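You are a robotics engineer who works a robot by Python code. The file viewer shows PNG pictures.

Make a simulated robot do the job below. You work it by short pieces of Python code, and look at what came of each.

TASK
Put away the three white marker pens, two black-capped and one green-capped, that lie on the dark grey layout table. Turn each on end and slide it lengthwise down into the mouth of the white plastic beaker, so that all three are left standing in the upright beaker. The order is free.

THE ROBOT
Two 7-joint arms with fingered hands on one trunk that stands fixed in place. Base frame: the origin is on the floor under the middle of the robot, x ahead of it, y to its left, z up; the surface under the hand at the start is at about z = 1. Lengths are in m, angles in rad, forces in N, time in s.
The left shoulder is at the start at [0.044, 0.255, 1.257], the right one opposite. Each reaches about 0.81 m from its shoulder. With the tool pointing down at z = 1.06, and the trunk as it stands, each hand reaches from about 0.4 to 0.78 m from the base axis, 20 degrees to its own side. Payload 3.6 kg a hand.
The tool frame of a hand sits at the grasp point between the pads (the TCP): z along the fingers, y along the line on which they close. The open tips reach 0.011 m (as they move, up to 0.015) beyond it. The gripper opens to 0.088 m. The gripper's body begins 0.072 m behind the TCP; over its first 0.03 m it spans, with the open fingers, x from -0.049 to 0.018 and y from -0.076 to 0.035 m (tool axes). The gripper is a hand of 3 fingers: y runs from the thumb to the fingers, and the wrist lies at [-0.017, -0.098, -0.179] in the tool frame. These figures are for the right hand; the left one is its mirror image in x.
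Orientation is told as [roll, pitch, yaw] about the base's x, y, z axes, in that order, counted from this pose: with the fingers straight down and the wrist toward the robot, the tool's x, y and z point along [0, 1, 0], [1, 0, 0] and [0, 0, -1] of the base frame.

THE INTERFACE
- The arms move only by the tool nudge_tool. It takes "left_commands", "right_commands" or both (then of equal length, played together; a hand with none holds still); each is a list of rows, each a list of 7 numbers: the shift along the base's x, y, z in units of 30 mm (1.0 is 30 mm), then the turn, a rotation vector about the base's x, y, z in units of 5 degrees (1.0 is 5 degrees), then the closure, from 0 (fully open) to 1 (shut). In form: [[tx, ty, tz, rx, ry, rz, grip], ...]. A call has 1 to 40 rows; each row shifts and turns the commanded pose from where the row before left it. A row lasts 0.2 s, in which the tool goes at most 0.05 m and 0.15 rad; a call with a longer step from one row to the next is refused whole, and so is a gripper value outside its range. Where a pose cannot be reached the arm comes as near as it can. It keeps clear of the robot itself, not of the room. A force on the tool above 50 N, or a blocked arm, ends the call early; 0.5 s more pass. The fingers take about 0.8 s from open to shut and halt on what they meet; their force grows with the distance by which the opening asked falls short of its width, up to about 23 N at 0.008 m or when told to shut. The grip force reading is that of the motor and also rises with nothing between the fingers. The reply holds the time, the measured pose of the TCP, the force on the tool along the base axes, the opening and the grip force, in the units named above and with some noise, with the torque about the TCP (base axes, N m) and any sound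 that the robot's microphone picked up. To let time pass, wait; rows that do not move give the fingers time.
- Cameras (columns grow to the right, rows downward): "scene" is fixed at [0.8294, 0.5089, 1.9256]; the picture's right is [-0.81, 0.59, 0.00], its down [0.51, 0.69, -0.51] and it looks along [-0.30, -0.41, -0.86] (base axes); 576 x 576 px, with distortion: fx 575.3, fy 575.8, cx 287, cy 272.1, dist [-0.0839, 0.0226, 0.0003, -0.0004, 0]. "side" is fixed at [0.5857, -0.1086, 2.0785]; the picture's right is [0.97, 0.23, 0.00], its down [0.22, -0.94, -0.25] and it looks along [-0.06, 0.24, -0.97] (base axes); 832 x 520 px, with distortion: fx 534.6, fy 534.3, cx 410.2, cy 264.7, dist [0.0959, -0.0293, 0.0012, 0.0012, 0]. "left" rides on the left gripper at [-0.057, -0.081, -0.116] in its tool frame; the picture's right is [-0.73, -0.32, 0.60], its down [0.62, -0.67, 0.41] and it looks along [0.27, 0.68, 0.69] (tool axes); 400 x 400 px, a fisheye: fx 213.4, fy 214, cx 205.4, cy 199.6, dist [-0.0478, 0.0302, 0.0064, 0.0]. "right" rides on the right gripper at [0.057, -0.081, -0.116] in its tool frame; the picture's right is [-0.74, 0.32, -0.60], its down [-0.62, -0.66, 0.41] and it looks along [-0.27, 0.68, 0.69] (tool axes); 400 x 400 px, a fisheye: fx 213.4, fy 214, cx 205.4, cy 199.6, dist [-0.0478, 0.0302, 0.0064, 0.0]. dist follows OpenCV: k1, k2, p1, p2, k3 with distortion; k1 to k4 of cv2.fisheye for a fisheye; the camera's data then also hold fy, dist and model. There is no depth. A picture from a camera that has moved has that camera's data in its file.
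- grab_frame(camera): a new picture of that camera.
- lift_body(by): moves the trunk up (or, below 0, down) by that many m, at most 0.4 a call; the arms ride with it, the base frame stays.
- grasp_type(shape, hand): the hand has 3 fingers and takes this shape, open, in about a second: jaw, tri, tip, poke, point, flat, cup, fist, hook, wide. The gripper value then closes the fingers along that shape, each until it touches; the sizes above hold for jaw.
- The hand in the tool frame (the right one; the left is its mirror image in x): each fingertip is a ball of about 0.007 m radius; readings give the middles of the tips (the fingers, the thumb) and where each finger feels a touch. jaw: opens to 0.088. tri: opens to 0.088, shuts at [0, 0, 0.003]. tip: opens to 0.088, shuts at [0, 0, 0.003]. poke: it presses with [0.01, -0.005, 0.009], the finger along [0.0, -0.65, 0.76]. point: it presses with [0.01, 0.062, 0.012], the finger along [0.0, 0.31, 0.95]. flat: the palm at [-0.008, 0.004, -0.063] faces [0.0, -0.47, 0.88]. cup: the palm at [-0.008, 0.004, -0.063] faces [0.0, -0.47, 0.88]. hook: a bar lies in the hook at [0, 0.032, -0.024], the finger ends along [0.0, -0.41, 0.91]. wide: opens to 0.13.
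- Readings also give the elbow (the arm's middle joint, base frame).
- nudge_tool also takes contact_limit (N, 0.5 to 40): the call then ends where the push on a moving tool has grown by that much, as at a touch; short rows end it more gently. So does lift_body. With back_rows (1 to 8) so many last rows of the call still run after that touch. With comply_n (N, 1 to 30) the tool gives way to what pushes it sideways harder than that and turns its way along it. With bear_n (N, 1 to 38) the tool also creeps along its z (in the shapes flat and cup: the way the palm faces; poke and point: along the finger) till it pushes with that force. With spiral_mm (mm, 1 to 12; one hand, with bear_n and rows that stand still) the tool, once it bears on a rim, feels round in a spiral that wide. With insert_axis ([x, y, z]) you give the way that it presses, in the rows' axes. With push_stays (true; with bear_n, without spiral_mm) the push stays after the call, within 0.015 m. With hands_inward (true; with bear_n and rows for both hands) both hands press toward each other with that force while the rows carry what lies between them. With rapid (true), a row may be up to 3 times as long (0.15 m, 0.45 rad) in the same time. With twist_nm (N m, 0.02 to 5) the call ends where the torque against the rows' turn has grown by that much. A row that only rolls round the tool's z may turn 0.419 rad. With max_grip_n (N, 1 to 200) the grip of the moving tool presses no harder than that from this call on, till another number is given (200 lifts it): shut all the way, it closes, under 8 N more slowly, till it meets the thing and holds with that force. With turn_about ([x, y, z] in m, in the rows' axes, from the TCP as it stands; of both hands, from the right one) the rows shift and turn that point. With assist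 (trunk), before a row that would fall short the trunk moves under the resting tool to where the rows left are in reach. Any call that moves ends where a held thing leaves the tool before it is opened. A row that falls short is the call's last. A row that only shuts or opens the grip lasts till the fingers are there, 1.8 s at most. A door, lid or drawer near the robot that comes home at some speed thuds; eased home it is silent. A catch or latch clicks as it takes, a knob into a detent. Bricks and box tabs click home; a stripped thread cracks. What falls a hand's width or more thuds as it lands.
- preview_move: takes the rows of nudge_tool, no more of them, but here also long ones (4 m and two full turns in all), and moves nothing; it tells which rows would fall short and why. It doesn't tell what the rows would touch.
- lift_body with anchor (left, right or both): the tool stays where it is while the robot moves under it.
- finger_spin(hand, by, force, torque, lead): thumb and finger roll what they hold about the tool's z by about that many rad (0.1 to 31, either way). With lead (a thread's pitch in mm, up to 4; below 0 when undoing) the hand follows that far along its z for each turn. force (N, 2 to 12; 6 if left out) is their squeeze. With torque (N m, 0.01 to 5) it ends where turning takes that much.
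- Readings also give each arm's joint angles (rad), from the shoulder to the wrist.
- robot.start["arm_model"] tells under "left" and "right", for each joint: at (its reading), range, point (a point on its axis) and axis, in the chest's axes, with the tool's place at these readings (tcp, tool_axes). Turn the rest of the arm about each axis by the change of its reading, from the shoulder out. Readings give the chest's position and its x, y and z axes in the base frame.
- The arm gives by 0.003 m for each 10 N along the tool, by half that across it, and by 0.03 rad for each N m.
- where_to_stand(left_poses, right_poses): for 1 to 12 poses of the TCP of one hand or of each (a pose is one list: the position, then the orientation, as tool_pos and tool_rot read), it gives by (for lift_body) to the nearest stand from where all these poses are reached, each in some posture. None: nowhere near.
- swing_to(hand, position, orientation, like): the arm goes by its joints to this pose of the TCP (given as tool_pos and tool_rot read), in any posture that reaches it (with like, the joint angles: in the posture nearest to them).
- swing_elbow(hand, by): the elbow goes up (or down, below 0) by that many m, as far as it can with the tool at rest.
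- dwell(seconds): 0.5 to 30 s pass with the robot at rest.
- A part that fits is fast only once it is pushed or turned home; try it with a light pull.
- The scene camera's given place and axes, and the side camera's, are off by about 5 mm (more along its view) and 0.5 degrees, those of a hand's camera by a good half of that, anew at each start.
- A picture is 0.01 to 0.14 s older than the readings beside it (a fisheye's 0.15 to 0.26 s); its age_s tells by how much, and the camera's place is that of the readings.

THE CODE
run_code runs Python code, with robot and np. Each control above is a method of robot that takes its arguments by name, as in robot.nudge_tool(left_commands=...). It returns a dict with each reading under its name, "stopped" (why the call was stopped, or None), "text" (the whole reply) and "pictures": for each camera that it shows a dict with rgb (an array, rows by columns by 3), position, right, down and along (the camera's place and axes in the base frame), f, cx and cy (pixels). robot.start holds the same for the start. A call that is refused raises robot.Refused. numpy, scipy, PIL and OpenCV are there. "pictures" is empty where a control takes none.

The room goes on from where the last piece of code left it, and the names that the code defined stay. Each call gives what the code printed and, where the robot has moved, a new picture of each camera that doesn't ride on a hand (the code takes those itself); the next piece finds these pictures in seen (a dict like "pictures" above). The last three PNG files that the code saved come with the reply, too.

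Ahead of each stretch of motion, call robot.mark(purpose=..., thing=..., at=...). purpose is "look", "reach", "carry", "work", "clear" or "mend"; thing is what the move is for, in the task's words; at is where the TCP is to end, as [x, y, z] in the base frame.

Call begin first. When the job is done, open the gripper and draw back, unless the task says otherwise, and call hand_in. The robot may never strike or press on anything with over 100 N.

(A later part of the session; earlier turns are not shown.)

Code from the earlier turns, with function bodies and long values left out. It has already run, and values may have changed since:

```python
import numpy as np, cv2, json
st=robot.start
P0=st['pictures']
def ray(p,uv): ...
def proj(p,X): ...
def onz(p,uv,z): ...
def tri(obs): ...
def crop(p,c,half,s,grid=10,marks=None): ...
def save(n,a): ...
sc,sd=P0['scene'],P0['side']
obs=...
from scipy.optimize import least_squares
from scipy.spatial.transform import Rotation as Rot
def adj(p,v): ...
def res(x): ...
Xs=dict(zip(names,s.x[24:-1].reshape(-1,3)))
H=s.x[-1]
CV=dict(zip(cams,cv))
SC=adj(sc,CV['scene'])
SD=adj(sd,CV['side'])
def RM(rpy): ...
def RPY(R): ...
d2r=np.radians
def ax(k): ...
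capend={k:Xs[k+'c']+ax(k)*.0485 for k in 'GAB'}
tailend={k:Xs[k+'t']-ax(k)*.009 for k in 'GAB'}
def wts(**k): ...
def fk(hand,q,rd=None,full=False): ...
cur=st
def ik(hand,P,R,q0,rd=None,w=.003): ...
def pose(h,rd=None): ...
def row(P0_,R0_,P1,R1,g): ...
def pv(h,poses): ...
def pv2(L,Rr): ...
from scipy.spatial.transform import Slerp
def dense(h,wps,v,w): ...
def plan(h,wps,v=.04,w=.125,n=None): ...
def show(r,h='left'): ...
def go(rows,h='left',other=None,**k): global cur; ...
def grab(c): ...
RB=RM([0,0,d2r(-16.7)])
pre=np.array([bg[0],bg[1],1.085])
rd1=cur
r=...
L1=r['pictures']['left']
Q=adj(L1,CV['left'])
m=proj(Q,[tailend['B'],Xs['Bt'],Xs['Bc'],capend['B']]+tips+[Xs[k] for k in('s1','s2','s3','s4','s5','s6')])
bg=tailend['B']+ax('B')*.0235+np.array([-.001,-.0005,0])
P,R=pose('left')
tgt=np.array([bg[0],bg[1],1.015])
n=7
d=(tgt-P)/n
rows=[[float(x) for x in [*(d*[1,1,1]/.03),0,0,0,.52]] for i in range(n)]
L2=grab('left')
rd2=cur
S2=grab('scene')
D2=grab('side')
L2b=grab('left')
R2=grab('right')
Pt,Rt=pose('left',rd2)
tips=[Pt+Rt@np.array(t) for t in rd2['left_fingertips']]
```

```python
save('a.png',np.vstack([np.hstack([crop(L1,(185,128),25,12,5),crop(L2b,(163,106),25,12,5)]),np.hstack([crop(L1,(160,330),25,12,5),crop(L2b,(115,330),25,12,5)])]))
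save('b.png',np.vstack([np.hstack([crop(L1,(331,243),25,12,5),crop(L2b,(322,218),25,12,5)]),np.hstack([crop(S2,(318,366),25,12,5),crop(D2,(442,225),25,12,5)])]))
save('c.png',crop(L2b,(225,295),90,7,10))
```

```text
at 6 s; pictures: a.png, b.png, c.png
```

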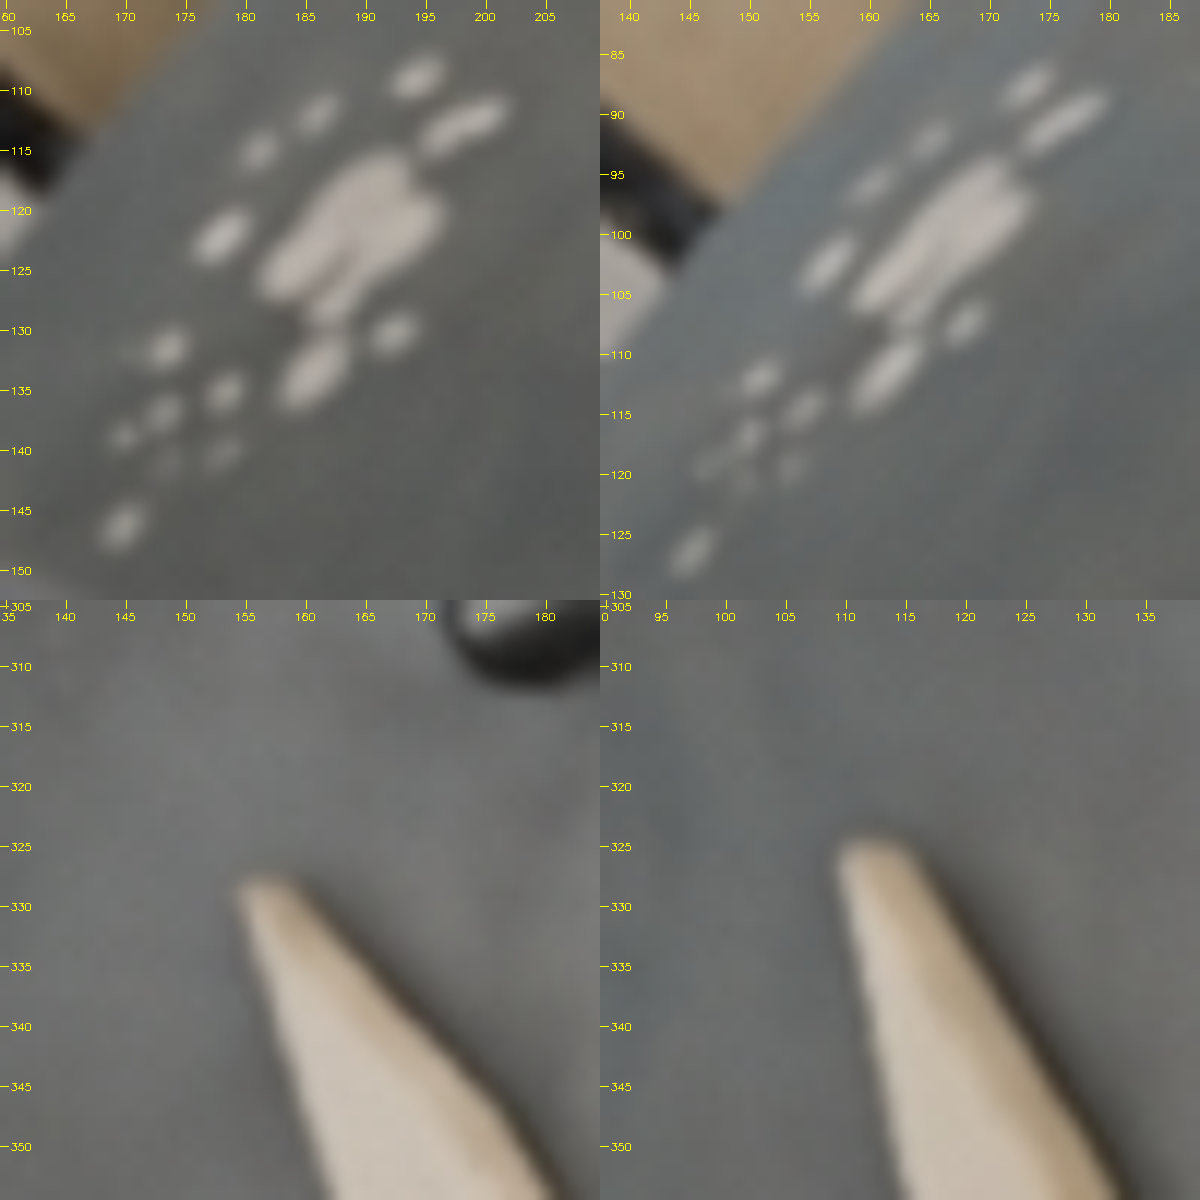

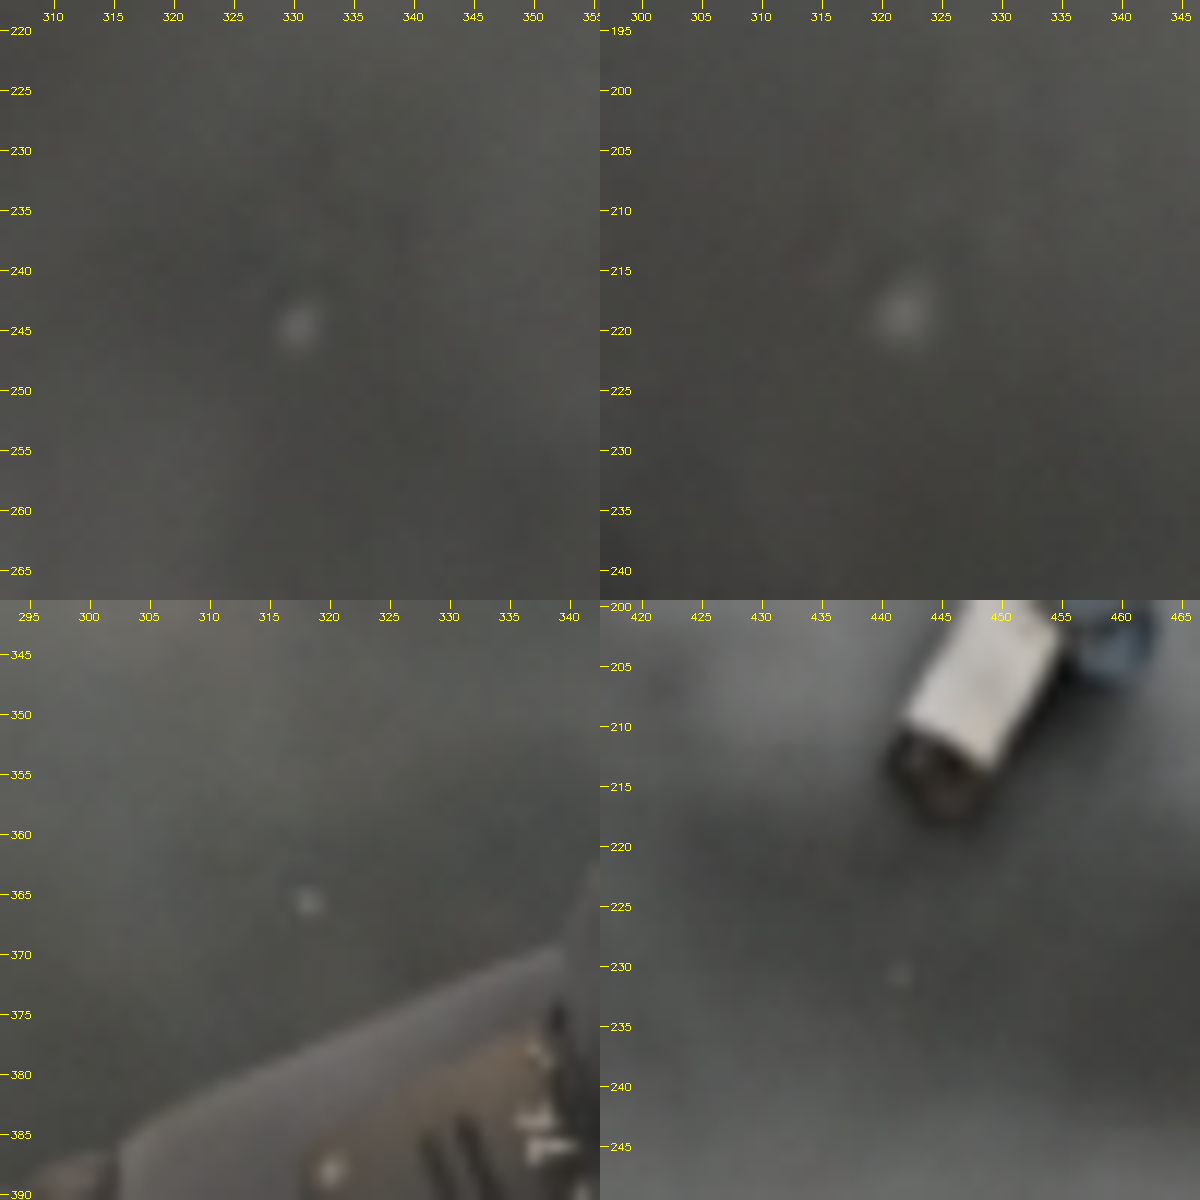

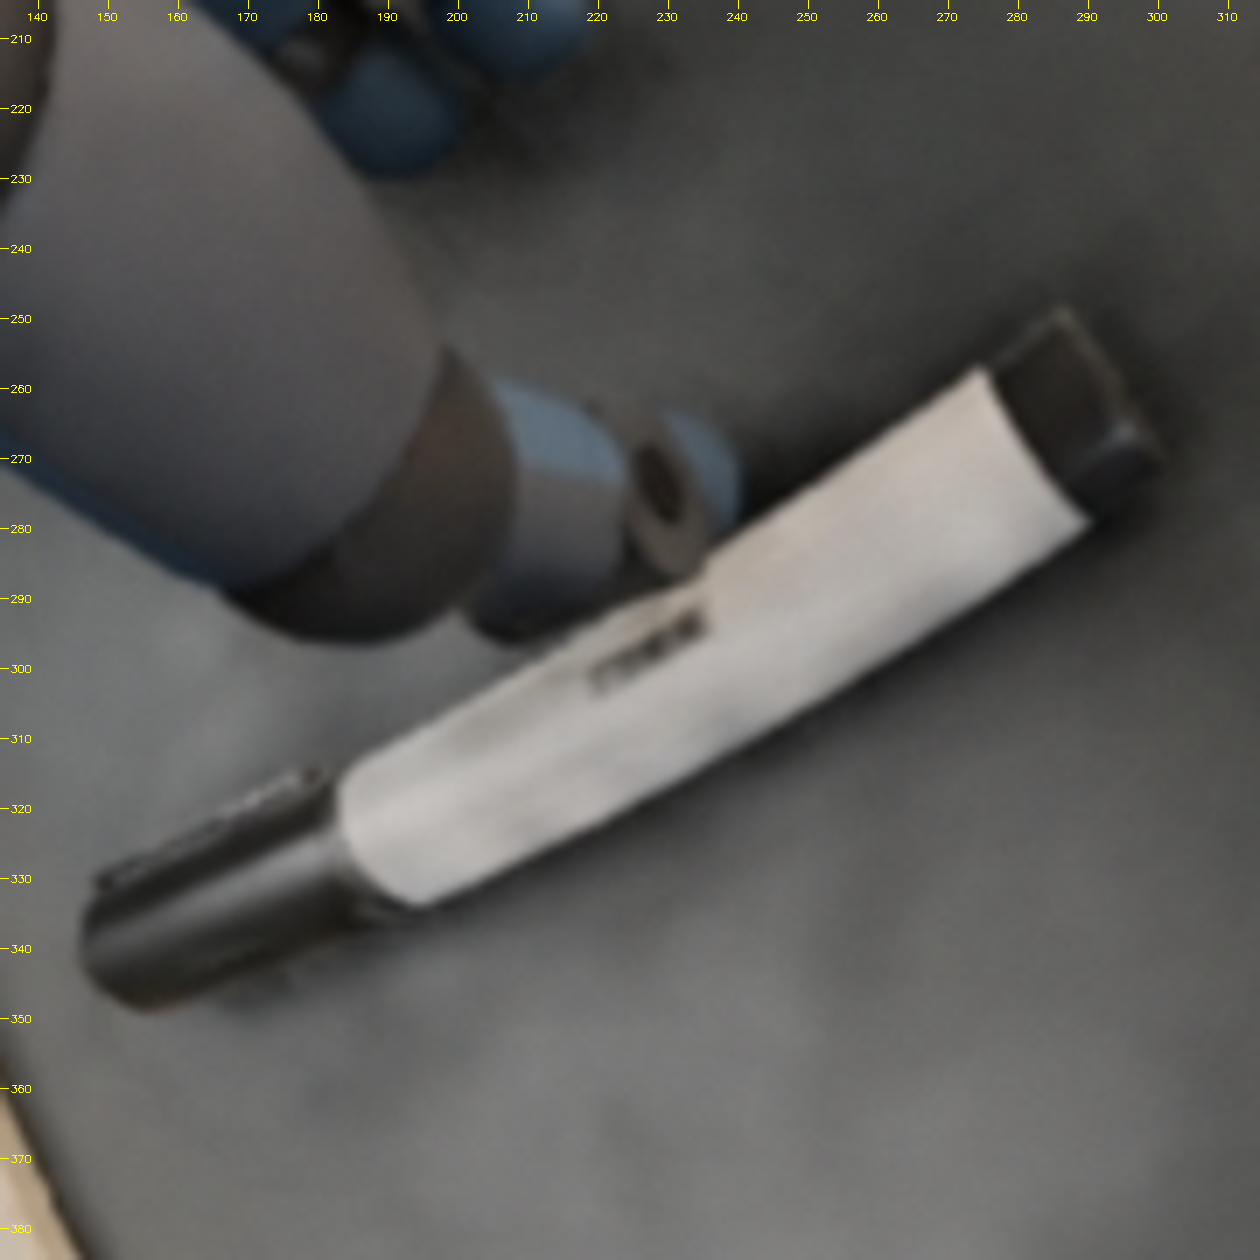

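```python
views={'scene':sc,'side':sd,'right':P0['right'],'left':P0['left'],'L1':L1,'L2':L2b}
add={'s1':((178,122.2),(156.5,102.6)),'s2':((185.6,133.5),(161.5,111.6)),'s3':((194.3,109),(173.2,87.8)),'s4':((169.7,146.4),(147.2,126.4)),'s5':((192.3,130.3),(168,107.4)),'s6':((181.2,115),(160.2,95.8)),'stip':((155,328.3),(110,325.2))}
for k,(u1,u2) in add.items(): obs[k]['L1']=u1;obs[k]['L2']=u2
obs['s7']={'scene':(318.3,365.7),'side':(441.5,230.8),'L1':(330.4,244.7),'L2':(321.9,218.5)}
obs['Bt']['L1']=(261.7,252.2)
obs['Nt']={'side':(445.3,211.5),'L2':(282.5,268)}
obs['Nc']={'scene':(353,424),'L2':(190,324)}
obs['Ncap']={'scene':(365,451.5),'L2':(152.5,339.5)}
def adjc(p,v):
    C=np.array([p['right'],p['down'],p['along']]).T
    return adj(p,np.r_[C@v[:3],C@v[3:]])
def bundle():
    global Xs,H,MV,QV
    names=list(obs);vn=list(views);lv=[v for v in vn if v=='left' or v[0]=='L']
    X0=np.array([tri([(views[c],uv) for c,uv in obs[k].items()])[0] for k in names])
    nc=24+6*len(lv)
    def cams_(x):
        cv=x[:nc].reshape(-1,6);Q={}
        for i,c in enumerate(['scene','side','right']):Q[c]=adjc(views[c],cv[i])
        for i,c in enumerate(lv):Q[c]=adjc(views[c],cv[3]+cv[4+i])
        return cv,Q
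    def res(x):
        cv,Q=cams_(x);X=x[nc:-1].reshape(-1,3);h=x[-1];r=[]
        for i in range(len(cv)):
            sp,sr=[(.005,.4),(.005,.4),(.003,.3),(.003,.3)][i] if i<4 else (.0007,.12)
            r+=list(cv[i,:3]/sp)+list(cv[i,3:]/np.radians(sr))
        for k,Xk in zip(names,X):
            spot=k[0]=='s' and k[1].isdigit()
            sg=.3 if spot else .8
            for c,uv in obs[k].items(): r+=list((proj(Q[c],Xk)-uv)/sg)
            if spot: r.append((Xk[2]-h)/.0003)
            if k[0] in'GABN': r.append((Xk[2]-h-.0095)/.0015)
        return np.array(r)
    s=least_squares(res,np.r_[np.zeros(nc),X0.ravel(),1.005],loss='soft_l1',x_scale=.001)
    MV,QV=cams_(s.x);Xs=dict(zip(names,s.x[nc:-1].reshape(-1,3)));H=s.x[-1]
    print(MV.round(4),'H',H,np.linalg.inv(s.jac.T@s.jac)[-1,-1]**.5,s.cost)
    for k in Xs:print(k,Xs[k].round(4),{c:np.round(proj(QV[c],Xs[k])-uv,1).tolist() for c,uv in obs[k].items()})
bundle()
SC,SD=QV['scene'],QV['side']
print('tips',np.round(tips,4),proj(QV['L2'],tips),proj(SD,tips))
for k in('Nt','Nc','Ncap'):print(k,(Rt.T@(Xs[k]-Pt)).round(4))
print(np.degrees(np.arctan2(*ax('N')[[1,0]])))
print('dia',np.arccos(ray(L2b,(274.7,257))@ray(L2b,(290.3,279)))*np.linalg.norm(Xs['Nt']-QV['L2']['position']))
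```

```text
[[ 0.0032  0.0018  0.0029 -0.0044 -0.0021  0.0036]
 [-0.0007 -0.0003 -0.0058 -0.0014  0.0039 -0.0021]
 [-0.0001  0.0015  0.0049 -0.0039  0.0034  0.0014]
 [-0.0029  0.0007 -0.0018 -0.0067  0.001   0.0012]
 [ 0.0001 -0.     -0.0001  0.0008  0.0008  0.0005]
 [ 0.0001  0.0004  0.0016 -0.0024  0.0013  0.0006]
 [-0.0003 -0.0003 -0.0012  0.0002 -0.0032 -0.001 ]] H 1.0044997073230089 0.003886208554444214 28.038254129879007
Gc [ 0.6223 -0.1499  1.0141] {'scene': [-0.2, -0.0], 'side': [-0.3, -0.0], 'right': [0.1, -0.4], 'left': [0.1, 0.3]}
Gt [ 0.6961 -0.1217  1.0143] {'scene': [-1.3, 0.5], 'side': [-0.2, -0.5], 'right': [-0.1, 0.5], 'left': [0.5, -0.3]}
Gcap [ 0.5768 -0.1674  1.0137] {'scene': [0.2, -0.6], 'side': [0.0, 0.2], 'right': [-0.2, -0.6]}
Gtail [ 0.705  -0.1191  1.0139] {'scene': [-1.2, -0.1], 'side': [-0.1, -0.8], 'right': [-0.1, 0.4]}
Ac [0.3798 0.1075 1.0144] {'scene': [-0.3, 0.5], 'side': [-0.6, -0.0]}
At [0.3223 0.0561 1.0145] {'scene': [0.1, 0.5], 'side': [-0.2, 0.3]}
Acap [0.4174 0.1399 1.0141] {'scene': [-0.3, 0.1], 'side': [-0.3, -0.2]}
Atail [0.3159 0.0505 1.0145] {'scene': [0.3, 0.5], 'side': [-0.1, 0.5]}
Bc [0.6459 0.3715 1.0147] {'scene': [0.3, 0.8], 'side': [-0.2, 0.4], 'left': [0.7, -0.4]}
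Bt [0.6231 0.2965 1.0144] {'scene': [0.2, 0.6], 'side': [-0.7, 0.3], 'left': [-0.3, 0.1], 'L1': [0.0, -0.3]}
Bcap [0.6591 0.4174 1.014 ] {'scene': [0.5, -0.1], 'side': [0.5, 1.0], 'left': [-0.3, 0.1]}
rim [0.7351 0.384  1.1041] {'scene': [-0.0, 0.1], 'side': [-0.2, 0.1], 'left': [-0.1, -0.2], 'right': [-0.2, -0.0]}
s1 [0.9616 0.2095 1.0045] {'scene': [0.1, -0.0], 'side': [0.0, -0.0], 'right': [0.0, 0.1], 'left': [-0.1, -0.1], 'L1': [0.0, -0.0], 'L2': [-0.0, 0.0]}
s2 [0.9    0.2257 1.0045] {'scene': [0.1, 0.0], 'side': [0.1, -0.1], 'right': [0.1, -0.2], 'left': [0.0, 0.0], 'L1': [0.2, -0.0], 'L2': [0.0, -0.1]}
s3 [0.9407 0.1673 1.0045] {'scene': [-0.0, 0.0], 'side': [-0.0, -0.0], 'right': [0.1, -0.1], 'left': [0.1, 0.0], 'L1': [0.0, 0.0], 'L2': [0.0, -0.0]}
s4 [0.9195 0.2644 1.0045] {'scene': [-0.1, -0.1], 'side': [-0.0, 0.1], 'right': [-0.1, 0.1], 'left': [-0.0, 0.1], 'L1': [0.1, 0.0], 'L2': [-1.9, 0.1]}
s5 [0.8875 0.2144 1.0045] {'scene': [0.1, -0.0], 'side': [0.1, 0.0], 'right': [0.0, 0.2], 'left': [0.1, 0.0], 'L1': [0.0, 0.0], 'L2': [-0.1, 0.0]}
s6 [0.9731 0.1909 1.0045] {'scene': [-0.0, -0.0], 'side': [0.0, -0.0], 'right': [-0.1, -0.0], 'left': [0.0, -0.1], 'L1': [-0.1, 0.1], 'L2': [0.2, -0.1]}
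stip [0.66   0.4697 1.0114] {'scene': [-0.3, -0.1], 'side': [0.1, -0.1], 'left': [0.0, 0.7], 'L1': [0.1, -0.0], 'L2': [-0.1, 0.0]}
sc1 [0.5056 0.4574 1.0103] {'scene': [-0.6, 0.1], 'side': [-0.9, -0.2], 'left': [-0.4, 0.1]}
sc2 [0.5051 0.4804 1.0103] {'scene': [0.3, 0.1], 'side': [0.0, 0.1], 'left': [0.1, -0.4]}
s7 [0.5738 0.2499 1.0044] {'scene': [0.1, -0.2], 'side': [0.3, -0.2], 'L1': [-0.1, 0.0], 'L2': [0.1, -0.1]}
Nt [0.5717 0.2892 1.0141] {'side': [-0.2, 0.3], 'L2': [-0.1, 0.0]}
Nc [0.5924 0.3643 1.0139] {'scene': [0.3, -0.0], 'L2': [-0.0, -0.2]}
Ncap [0.6057 0.4087 1.0137] {'scene': [-0.3, -0.1], 'L2': [-0.1, 0.2]}
tips [[0.651  0.2904 1.0105]
 [0.6563 0.3092 1.0107]
 [0.598  0.3166 1.0119]] [[212.5545013  206.6791391 ]
 [195.30627143 221.05048098]
 [229.59534585 274.48488147]] [[481.74176818 219.96187224]
 [485.98721526 212.3083117 ]
 [459.81410185 203.01812577]]
Nt [-0.0337 -0.0471  0.0004]
Nc [ 0.0442 -0.0488  0.0007]
Ncap [ 0.0905 -0.0488  0.001 ]
74.63055521286968
dia 0.016639083451348152
at 6 s; pictures: none, as the robot has not moved
```

```python
aN=(Xs['Ncap']-Xs['Nt']);aN[2]=0;aN/=np.linalg.norm(aN)
ng=Xs['Nt']+aN*.0145
RN=RM([0,0,np.arctan2(aN[1],aN[0])-np.pi/2])
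P,R=pose('left')
robot.mark(purpose='mend',thing='black-capped marker pen beside the beaker',at=[float(ng[0]),float(ng[1]),1.014])
rows,_,_=plan('left',[(P+[0,0,.028],R,.52),((P+ng)/2*[1,1,0]+[0,0,1.052],RN,.48),([ng[0],ng[1],1.044],RN,.45)],v=.02)
go(rows)
L3=grab('left')
def cL(p):return adjc(p,MV[3])
save('a.png',crop(L3,(210,250),100,5,20,proj(cL(L3),[Xs['Nt'],Xs['Nc'],Xs['Ncap'],Xs['s7']])))
print(ng)
```

```text
stopped None t 8.3
  tool_pos [0.5774, 0.3013, 1.047]
  tool_rot [-0.005, 0.002, -0.282]
  contact_force [-0.4, -0.5, -0.4]
  moment [0.04, 0.02, 0.01]
  width 0.0484
  grip_force 0.0
  fingertips [[-0.0106, 0.0309, 0.0043], [0.0103, 0.0303, 0.0038], [-0.0003, -0.0321, 0.003]]
  joint angles [1.203, 0.932, -1.056, 1.655, 1.101, -1.14, 0.386]
  elbow [0.2361, 0.4882, 1.1831]
  ["left joints allow a turn about the tool's z of: [1.745, -2.793]", 'chest position: [0.0289, 0.0022, 1.2587]']
[0.57570999 0.30317416 1.01405326]
at 8 s; pictures: scene, side, a.png
```

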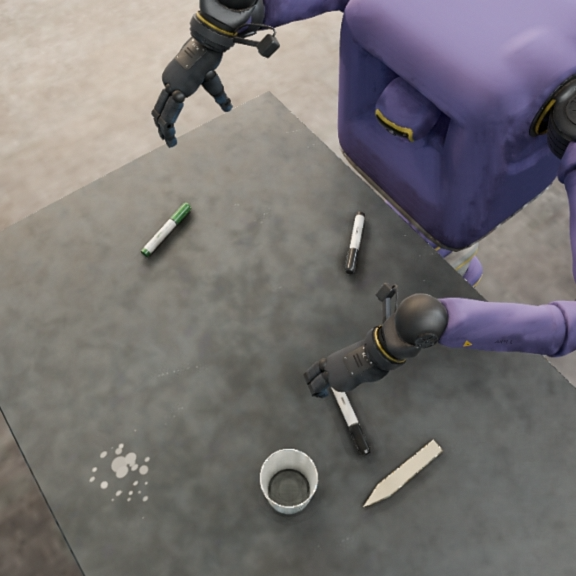

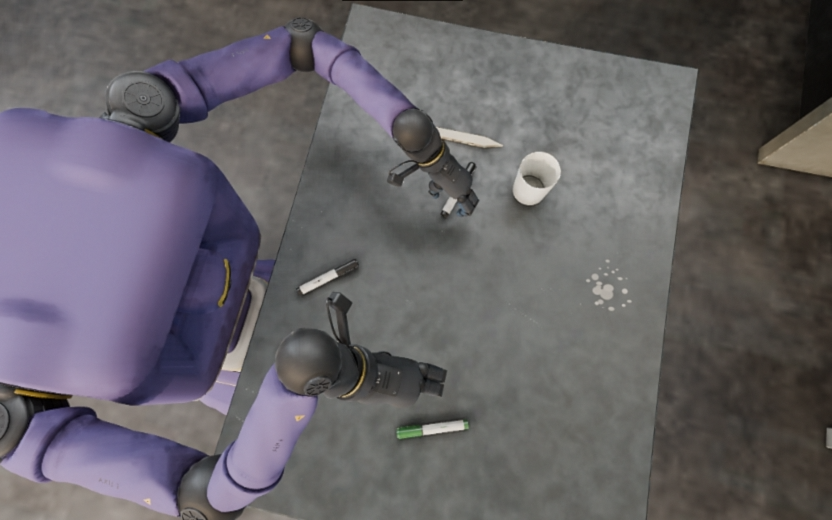

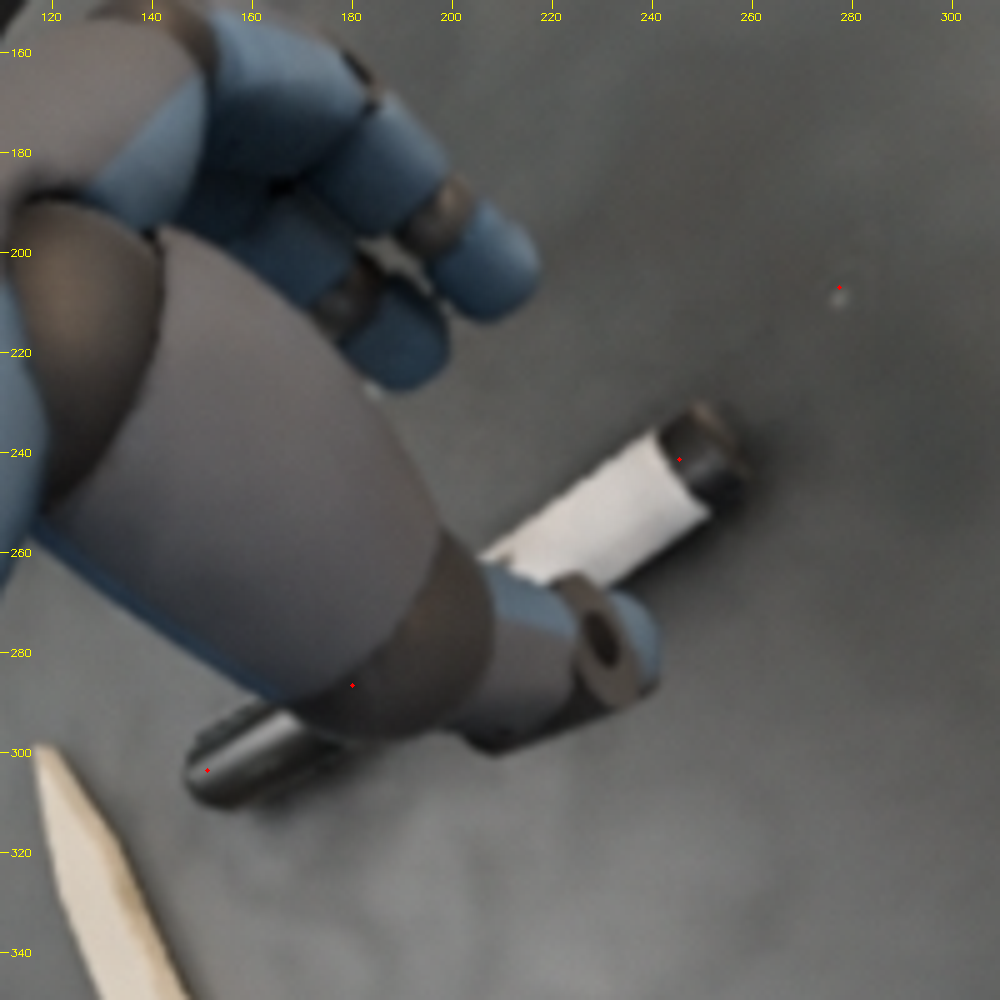

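```python
P,R=pose('left')
tgt=np.array([ng[0]-.001,ng[1],1.005])
steps=np.array([.005,.005,.005,.005,.005,.004,.004,.003,.003,.003]);steps=steps/steps.sum()
lat=np.array([.25,.25,.25,.25,0,0,0,0,0,0])
rows=[[float(x) for x in [(tgt-P)[0]*l/.03,(tgt-P)[1]*l/.03,(tgt-P)[2]*s_/.03,0,0,0,.45]] for s_,l in zip(steps,lat)]
go(rows,contact_limit=2.5)
L4=grab('left')
save('a.png',crop(L4,(210,250),100,5,20,proj(cL(L4),[Xs['Nt'],Xs['Nc'],Xs['Ncap'],Xs['s7']])))
```

```text
stopped stopped in row 9 (left hand): the force on the tool changed by as much as was asked; the commanded pose now lies on the row's line, as far along as the tool got t 10.6
  tool_pos [0.5736, 0.3043, 1.0123]
  tool_rot [-0.005, 0.002, -0.282]
  contact_force [-0.3, -0.4, -0.5]
  moment [0.03, -0.02, 0.0]
  width 0.049
  grip_force 0.1
  fingertips [[-0.0106, 0.0309, 0.0043], [0.0103, 0.0303, 0.0038], [0.0002, -0.0322, 0.0023]]
  joint angles [1.131, 0.941, -1.066, 1.649, 1.061, -1.068, 0.387]
  elbow [0.2298, 0.491, 1.171]
  ["left joints allow a turn about the tool's z of: [1.745, -2.793]", 'chest position: [0.0288, 0.0022, 1.2586]', "stopped in row 9 (left hand): the force on the tool changed by as much as was asked; the commanded pose now lies on the row's line, as far along as the tool got"]
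at 11 s; pictures: scene, side, a.png
```

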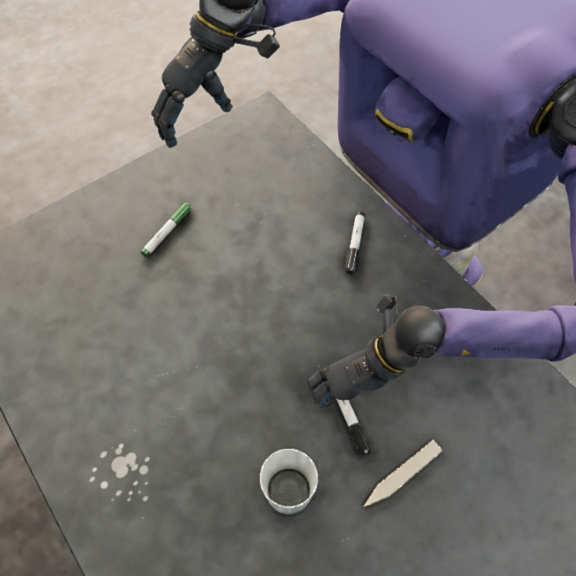

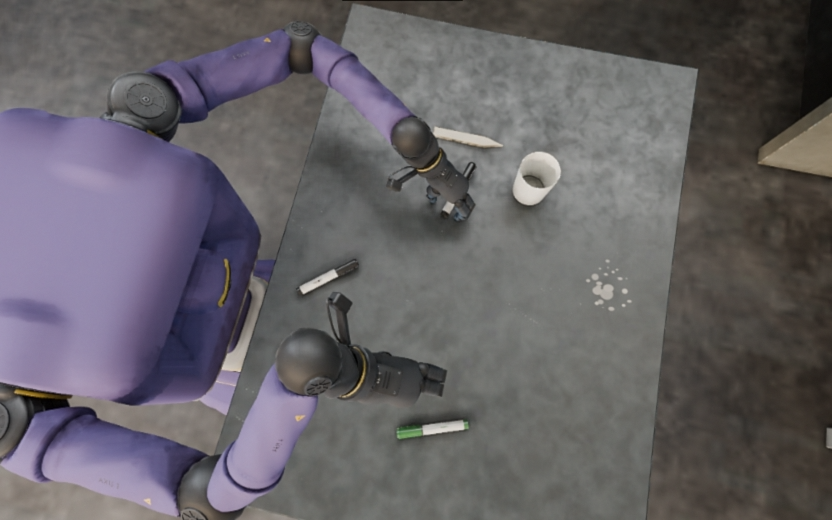

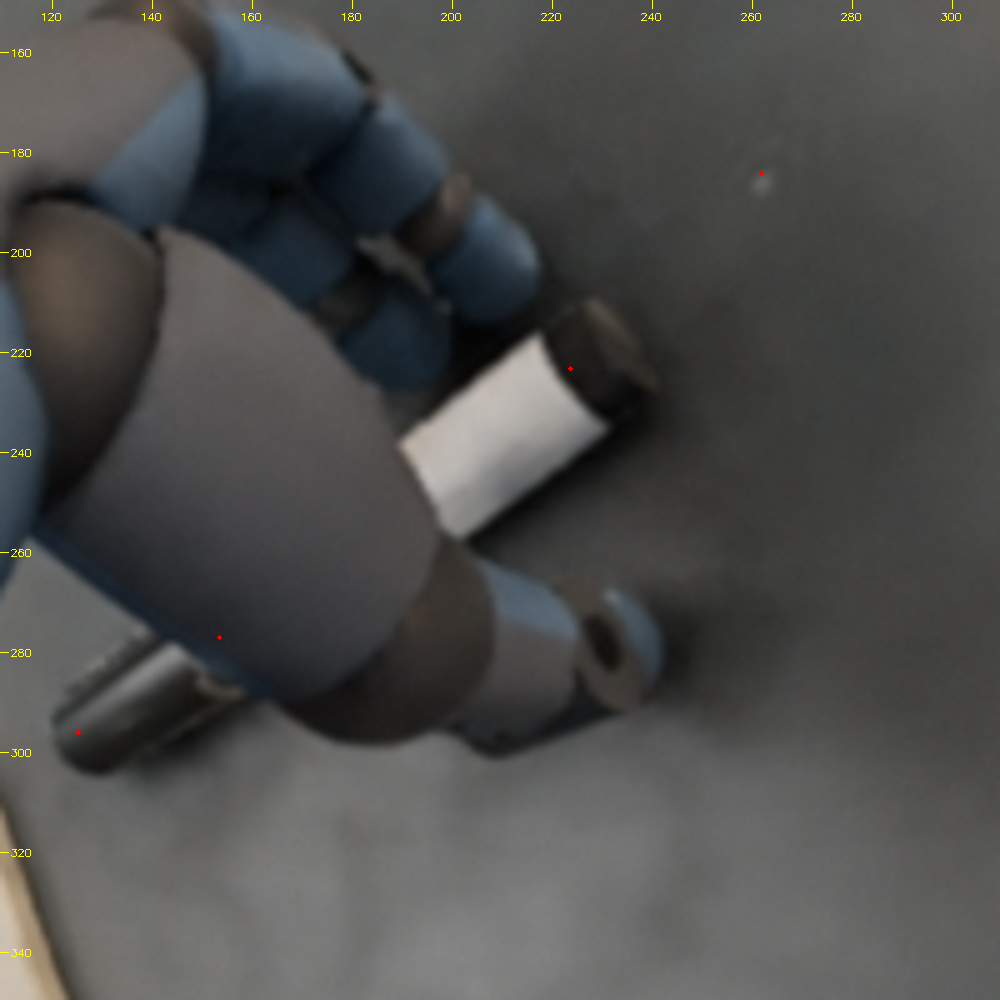

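```python
robot.mark(purpose='reach',thing='black-capped marker pen beside the beaker',at=[float(x) for x in pose('left')[0]])
go([[0,0,0,0,0,0,1.]],max_grip_n=16)
L5=grab('left')
save('a.png',crop(L5,(210,250),100,5,20))
```

```text
stopped None t 11.5
  tool_pos [0.5737, 0.3039, 1.0131]
  tool_rot [-0.005, 0.0, -0.282]
  contact_force [1.0, -0.1, 1.0]
  moment [0.02, -0.06, -0.06]
  width 0.0306
  grip_force 0.0
  fingertips [[-0.0103, 0.0219, 0.0042], [0.0094, 0.0226, 0.0046], [-0.0002, -0.0241, 0.0031]]
  joint angles [1.131, 0.939, -1.066, 1.648, 1.061, -1.066, 0.386]
  elbow [0.2309, 0.491, 1.1707]
  ['left_touch: [-, [0.0112, 0.0227, 0.0124], -]', "left joints allow a turn about the tool's z of: [1.745, -2.793]", 'chest position: [0.0288, 0.0021, 1.2587]']
at 12 s; pictures: scene, side, a.png
```

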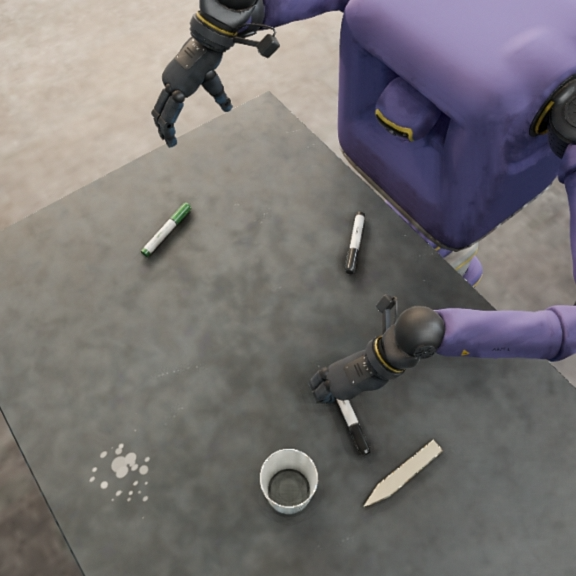

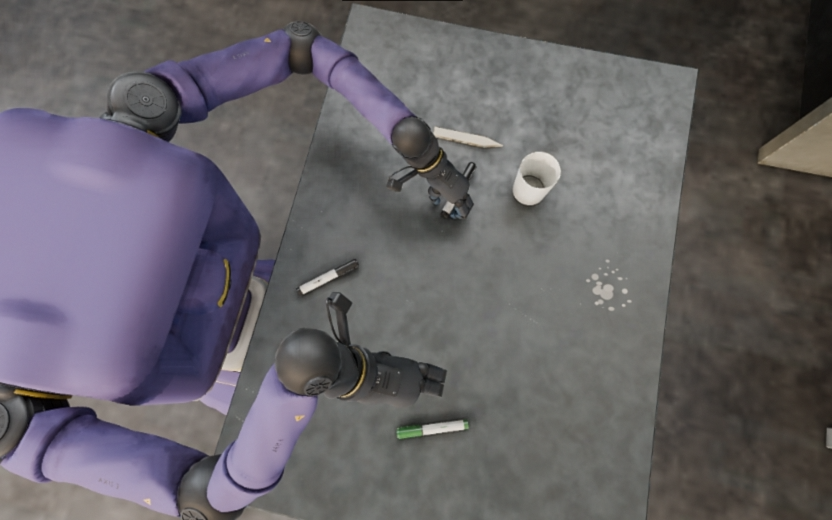

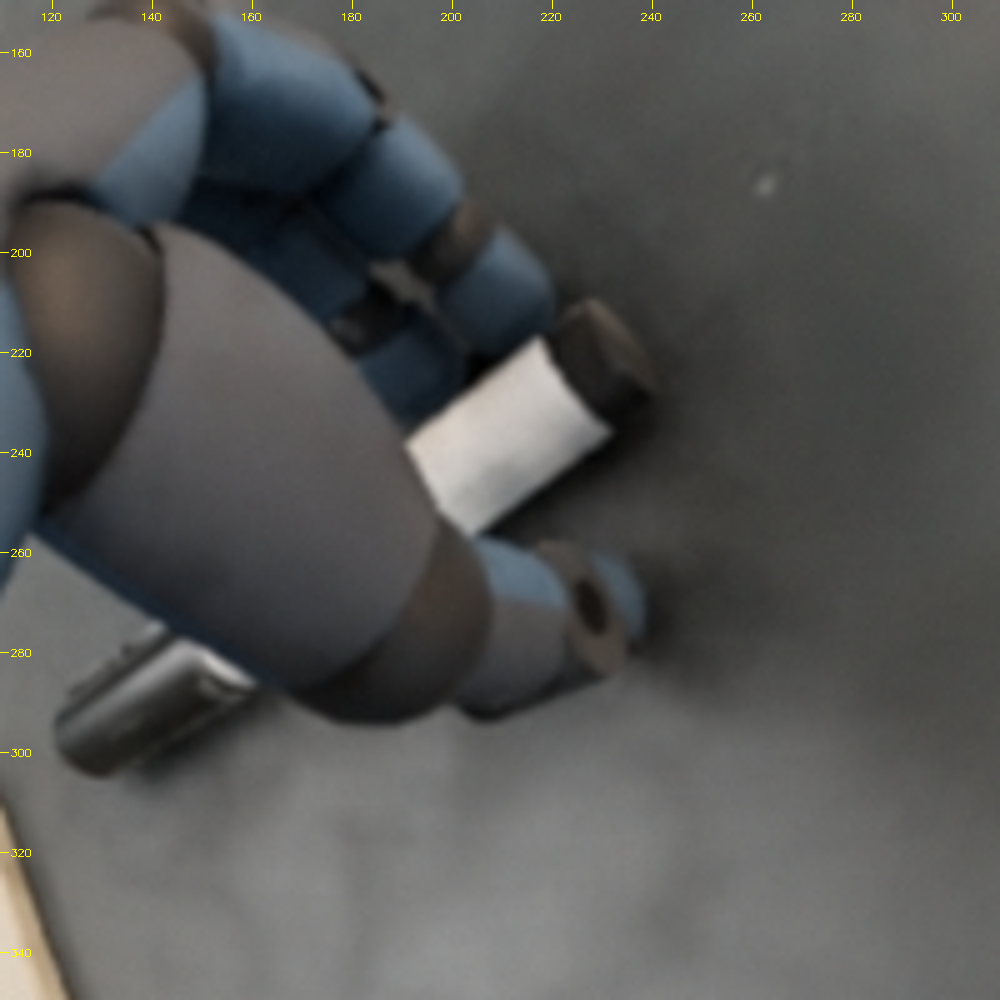

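```python
go([[0,0,.0015/.03,0,0,0,1.],[0,0,0,0,0,0,1.],[0,0,0,0,0,0,1.],[0,0,0,0,0,0,1.]])
L5=grab('left')
save('a.png',crop(L5,(210,250),100,5,20))
```

```text
stopped None t 12.8
  tool_pos [0.5713, 0.305, 1.0127]
  tool_rot [-0.005, 0.003, -0.282]
  contact_force [0.4, -0.4, -0.3]
  moment [0.02, 0.0, 0.02]
  width 0.0106
  grip_force 16.4
  fingertips [[-0.0104, 0.0124, 0.0038], [0.0098, 0.0117, 0.0037], [0.0, -0.0149, 0.0027]]
  joint angles [1.133, 0.942, -1.065, 1.651, 1.065, -1.07, 0.387]
  elbow [0.23, 0.4925, 1.1714]
  ['left_touch: [[-0.0103, 0.0073, 0.004], [0.0094, 0.0076, 0.0051], [0.0002, -0.0102, 0.0025]]', "left joints allow a turn about the tool's z of: [1.745, -2.793]", 'chest position: [0.0288, 0.0022, 1.2587]']
at 13 s; pictures: scene, side, a.png
```

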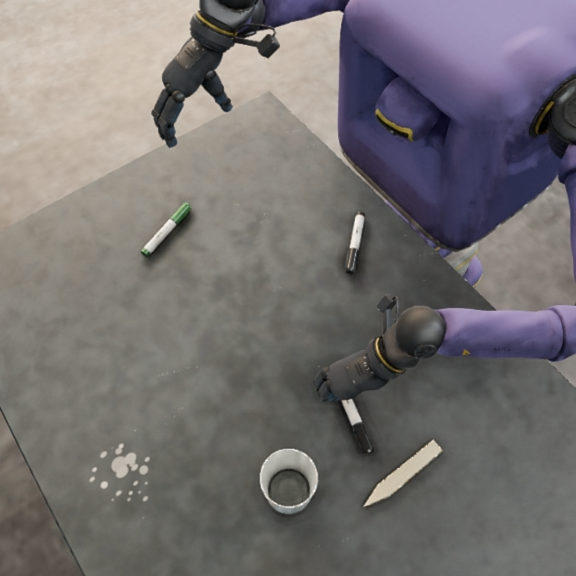

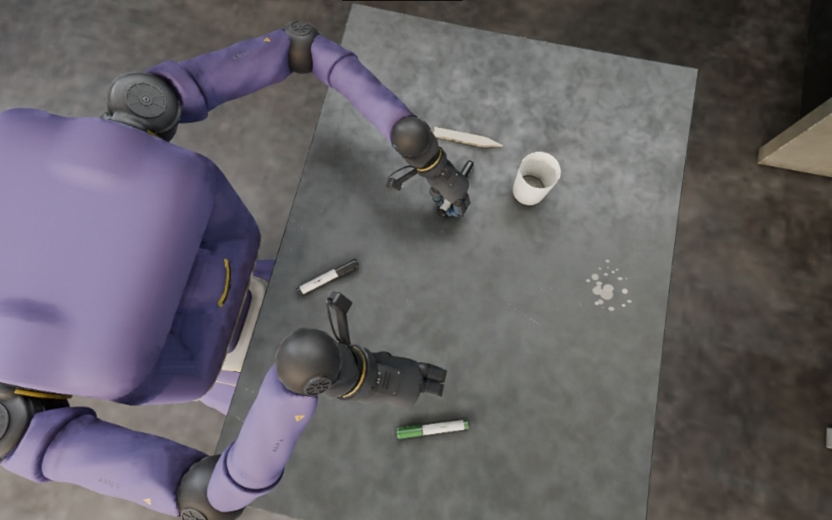

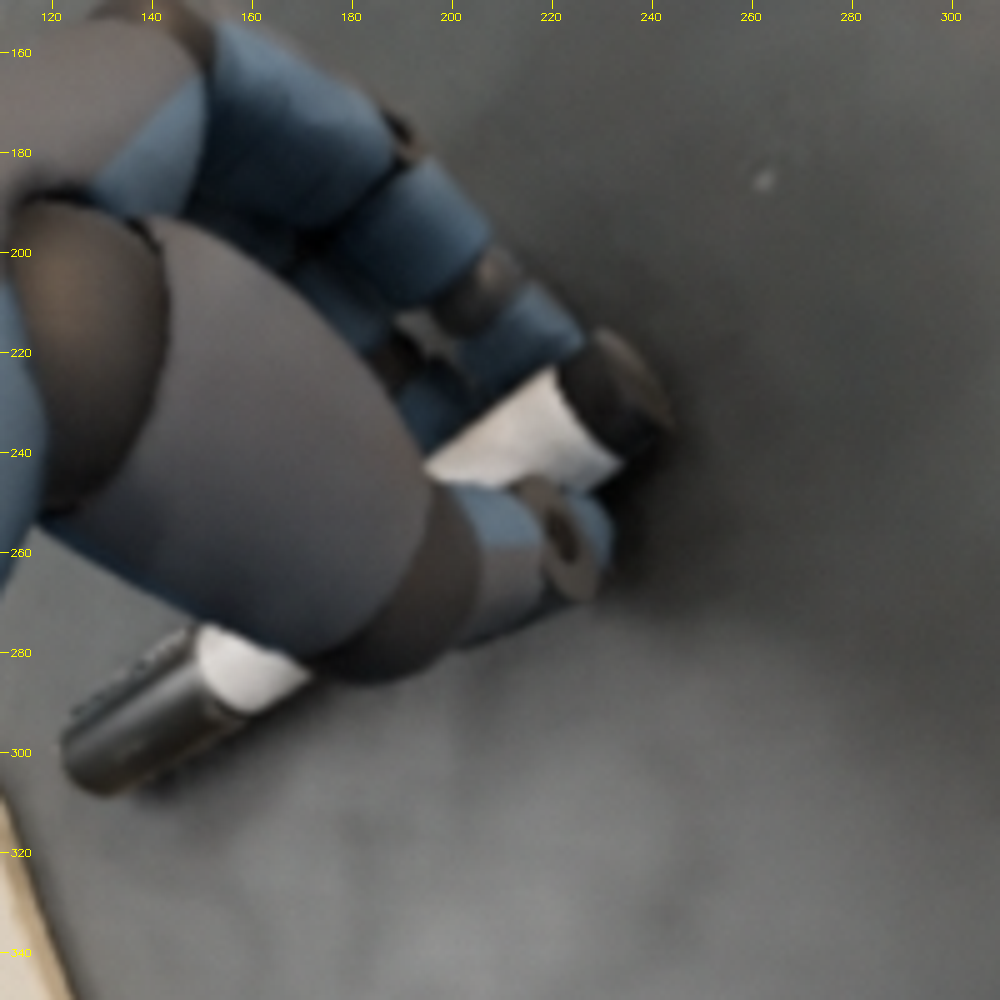

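```python
obs['s4']['L2']=(145.3,126.4) if False else obs['s4']['L2']
obs['s4'].pop('L2')
views['L3']=L3;views['L4']=L4
obs['s7']['L3']=(277.5,209.2);obs['s7']['L4']=(262,186.2)
obs['Nt']['L3']=(246,243.7);obs['Nt']['L4']=(224.5,225.7)
import inspect
HFIX=1.0005
def bundle2():
    global Xs,H,MV,QV
    names=list(obs);vn=list(views);lv=[v for v in vn if v=='left' or v[0]=='L']
    X0=np.array([tri([(views[c],uv) for c,uv in obs[k].items()])[0] for k in names])
    nc=24+6*len(lv)
    def cams_(x):
        cv=x[:nc].reshape(-1,6);Q={}
        for i,c in enumerate(['scene','side','right']):Q[c]=adjc(views[c],cv[i])
        for i,c in enumerate(lv):Q[c]=adjc(views[c],cv[3]+cv[4+i])
        return cv,Q
    def res(x):
        cv,Q=cams_(x);X=x[nc:-1].reshape(-1,3);h=x[-1];r=[(h-HFIX)/.0004]
        for i in range(len(cv)):
            sp,sr=[(.005,.4),(.005,.4),(.003,.3),(.003,.3)][i] if i<4 else (.0007,.12)
            r+=list(cv[i,:3]/sp)+list(cv[i,3:]/np.radians(sr))
        for k,Xk in zip(names,X):
            spot=k[0]=='s' and k[1].isdigit()
            sg=.3 if spot else .8
            for c,uv in obs[k].items(): r+=list((proj(Q[c],Xk)-uv)/sg)
            if spot: r.append((Xk[2]-h)/.0003)
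            if k[0] in'GABN': r.append((Xk[2]-h-.009)/.001)
        return np.array(r)
    s=least_squares(res,np.r_[np.zeros(nc),X0.ravel(),1.001],loss='soft_l1',x_scale=.001,max_nfev=40)
    MV,QV=cams_(s.x);Xs=dict(zip(names,s.x[nc:-1].reshape(-1,3)));H=s.x[-1]
    print(MV.round(4),'H',H,s.cost)
    for k in Xs:print(k,Xs[k].round(4))
bundle2();SC,SD=QV['scene'],QV['side']
for uv in [(259.5,477.5),(317.5,477.5),(288.5,448.3),(288.5,507)]: print(onz(SC,uv,Xs['rim'][2]).round(4))
for uv in [(268,489),(309,489),(288.5,468.5),(288.5,514)]: print(onz(SC,uv,H+.003).round(4))
def sim(h,P,R,q=None):
    q=np.array(cur[h+'_joint angles']) if q is None else q;out=[]
    p0,r0=fk(h,np.array(cur[h+'_joint angles']));off=pose(h)[0]-p0
    for p,r in zip(P,R):
        q,e1,e2=ik(h,p-off,r,q,w=.002);out.append(np.r_[q,fk(h,q,full=True)[2][3],e1])
    return np.array(out)
def insR(psi,lean_f,lean_l=0):
    # marker top leans by lean_f along the fingers, by lean_l toward the finger side
    return RM([d2r(-90),0,d2r(psi)])@Rot.from_rotvec([0,d2r(lean_f),-d2r(lean_l)]).as_matrix()
print(insR(60,10,5).round(3))
np.set_printoptions(suppress=True,linewidth=160)
P_,R_=pose('left')
for psi in(40,50,65):
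    RI=insR(psi,10);top=Xs['rim']+[0,0,.145]
    Rmid=Slerp([0,1],Rot.from_matrix([R_,RI]))
    rows,P,R=plan('left',[(P_+[0,0,.05],R_,1),(P_+[.04,.02,.17],Rmid(.5).as_matrix(),1),(top,RI,1),(top-[0,0,.12],RI,1)])
    print(psi,len(rows));print(sim('left',P,R)[::2].round(2))
```

```text
[[ 0.0029  0.0029  0.0024 -0.0055 -0.0023  0.004 ]
 [-0.0006  0.0003 -0.0063 -0.0019  0.0042 -0.002 ]
 [-0.0006  0.002   0.0066 -0.0051  0.003   0.0016]
 [-0.0017  0.0016  0.0002 -0.0061  0.0011  0.0014]
 [ 0.      0.0001 -0.0002  0.0002  0.0005  0.0007]
 [ 0.0001  0.0008  0.002  -0.0034  0.0015  0.0008]
 [-0.0002  0.0003 -0.0006 -0.0004 -0.0023 -0.001 ]
 [-0.     -0.0009  0.      0.0009 -0.     -0.0003]
 [ 0.     -0.0004 -0.      0.0005  0.0001 -0.0001]] H 1.0005443322921395 25.460494781056916
Gc [ 0.6232 -0.1511  1.0096]
Gt [ 0.6973 -0.1228  1.0097]
Gcap [ 0.5774 -0.1687  1.0094]
Gtail [ 0.7062 -0.1202  1.0095]
Ac [0.3796 0.1075 1.0097]
At [0.3219 0.0559 1.0098]
Acap [0.4174 0.14   1.0096]
Atail [0.3154 0.0502 1.0098]
Bc [0.647  0.3725 1.01  ]
Bt [0.6243 0.2972 1.0099]
Bcap [0.6603 0.4184 1.0096]
rim [0.7365 0.3849 1.1007]
s1 [0.9639 0.2097 1.0005]
s2 [0.9021 0.2259 1.0005]
s3 [0.9428 0.1673 1.0005]
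s4 [0.9216 0.265  1.0006]
s5 [0.8894 0.2146 1.0006]
s6 [0.9754 0.191  1.0005]
stip [0.6611 0.4711 1.0076]
sc1 [0.5063 0.4586 1.0064]
sc2 [0.5057 0.4818 1.0064]
s7 [0.5745 0.2503 1.0004]
Nt [0.5725 0.29   1.0094]
Nc [0.5933 0.3655 1.0097]
Ncap [0.6067 0.41   1.0096]
[0.7687 0.3611 1.1007]
[0.7041 0.4086 1.1007]
[0.7125 0.3524 1.1007]
[0.7594 0.4162 1.1007]
[0.761  0.3651 1.0035]
[0.7104 0.4023 1.0035]
[0.7174 0.3588 1.0035]
[0.7573 0.413  1.0035]
[[-0.194  0.492  0.849]
 [ 0.012  0.867 -0.499]
 [-0.981 -0.087 -0.173]]
40 20
[[ 1.13  0.94 -1.07  1.65  1.07 -1.07  0.38  0.23  0.49  1.17  0.  ]
 [ 1.22  0.95 -1.04  1.67  1.12 -1.17  0.38  0.24  0.49  1.19  0.  ]
 [ 1.22  0.99 -0.95  1.68  1.22 -1.13  0.49  0.23  0.5   1.2   0.  ]
 [ 1.2   1.03 -0.87  1.67  1.28 -1.05  0.62  0.22  0.51  1.2   0.  ]
 [ 1.17  1.04 -0.81  1.63  1.32 -0.95  0.75  0.21  0.51  1.2   0.  ]
 [ 1.14  1.03 -0.76  1.58  1.33 -0.84  0.89  0.21  0.51  1.19  0.  ]
 [ 1.17  0.94 -0.71  1.4   1.34 -0.74  0.95  0.23  0.5   1.19  0.  ]
 [ 1.21  0.82 -0.68  1.17  1.35 -0.65  0.99  0.26  0.47  1.19  0.  ]
 [ 1.19  0.76 -0.64  1.12  1.25 -0.52  1.21  0.27  0.46  1.18  0.  ]
 [ 1.08  0.75 -0.63  1.1   1.32 -0.41  1.11  0.26  0.46  1.15  0.  ]
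 [ 0.97  0.7  -0.58  1.02  1.5  -0.34  0.84  0.26  0.44  1.12  0.  ]]
50 21
[[ 1.13  0.94 -1.07  1.65  1.07 -1.07  0.38  0.23  0.49  1.17  0.  ]
 [ 1.21  0.95 -1.04  1.67  1.12 -1.17  0.38  0.24  0.49  1.19  0.  ]
 [ 1.22  1.   -0.96  1.7   1.18 -1.13  0.52  0.22  0.5   1.2   0.  ]
 [ 1.2   1.04 -0.88  1.71  1.21 -1.05  0.68  0.21  0.51  1.2   0.  ]
 [ 1.16  1.06 -0.82  1.71  1.2  -0.94  0.85  0.21  0.52  1.2   0.  ]
 [ 1.12  1.06 -0.77  1.69  1.14 -0.85  1.05  0.2   0.52  1.19  0.  ]
 [ 1.11  0.99 -0.72  1.58  1.08 -0.76  1.21  0.22  0.51  1.18  0.  ]
 [ 1.14  0.88 -0.67  1.39  1.   -0.68  1.33  0.24  0.48  1.18  0.  ]
 [ 1.14  0.77 -0.6   1.26  0.83 -0.6   1.53  0.26  0.46  1.17  0.  ]
 [ 1.06  0.72 -0.53  1.27  0.67 -0.57  1.69  0.26  0.45  1.15  0.  ]
 [ 0.92  0.69 -0.51  1.21  0.62 -0.4   1.7   0.25  0.44  1.11  0.  ]]
65 22
[[ 1.13  0.94 -1.07  1.65  1.07 -1.07  0.38  0.23  0.49  1.17  0.  ]
 [ 1.22  0.95 -1.04  1.67  1.12 -1.17  0.38  0.24  0.49  1.19  0.  ]
 [ 1.21  1.   -0.96  1.73  1.14 -1.13  0.56  0.22  0.51  1.2   0.  ]
 [ 1.18  1.05 -0.89  1.77  1.11 -1.05  0.76  0.21  0.51  1.2   0.  ]
 [ 1.14  1.07 -0.83  1.79  1.03 -0.96  1.    0.2   0.52  1.19  0.  ]
 [ 1.08  1.06 -0.76  1.8   0.9  -0.9   1.25  0.2   0.52  1.19  0.  ]
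 [ 1.05  1.   -0.7   1.75  0.75 -0.87  1.48  0.21  0.51  1.18  0.  ]
 [ 1.06  0.88 -0.63  1.6   0.59 -0.83  1.65  0.23  0.49  1.16  0.  ]
 [ 1.08  0.74 -0.56  1.44  0.4  -0.8   1.84  0.26  0.46  1.15  0.  ]
 [ 1.05  0.62 -0.47  1.38  0.16 -0.83  2.07  0.28  0.43  1.14  0.  ]
 [ 0.93  0.6  -0.45  1.36  0.05 -0.73  2.15  0.26  0.42  1.11  0.  ]
 [ 0.82  0.55 -0.42  1.3  -0.07 -0.6   2.22  0.25  0.41  1.08  0.  ]]
at 13 s; pictures: none, as the robot has not moved
```

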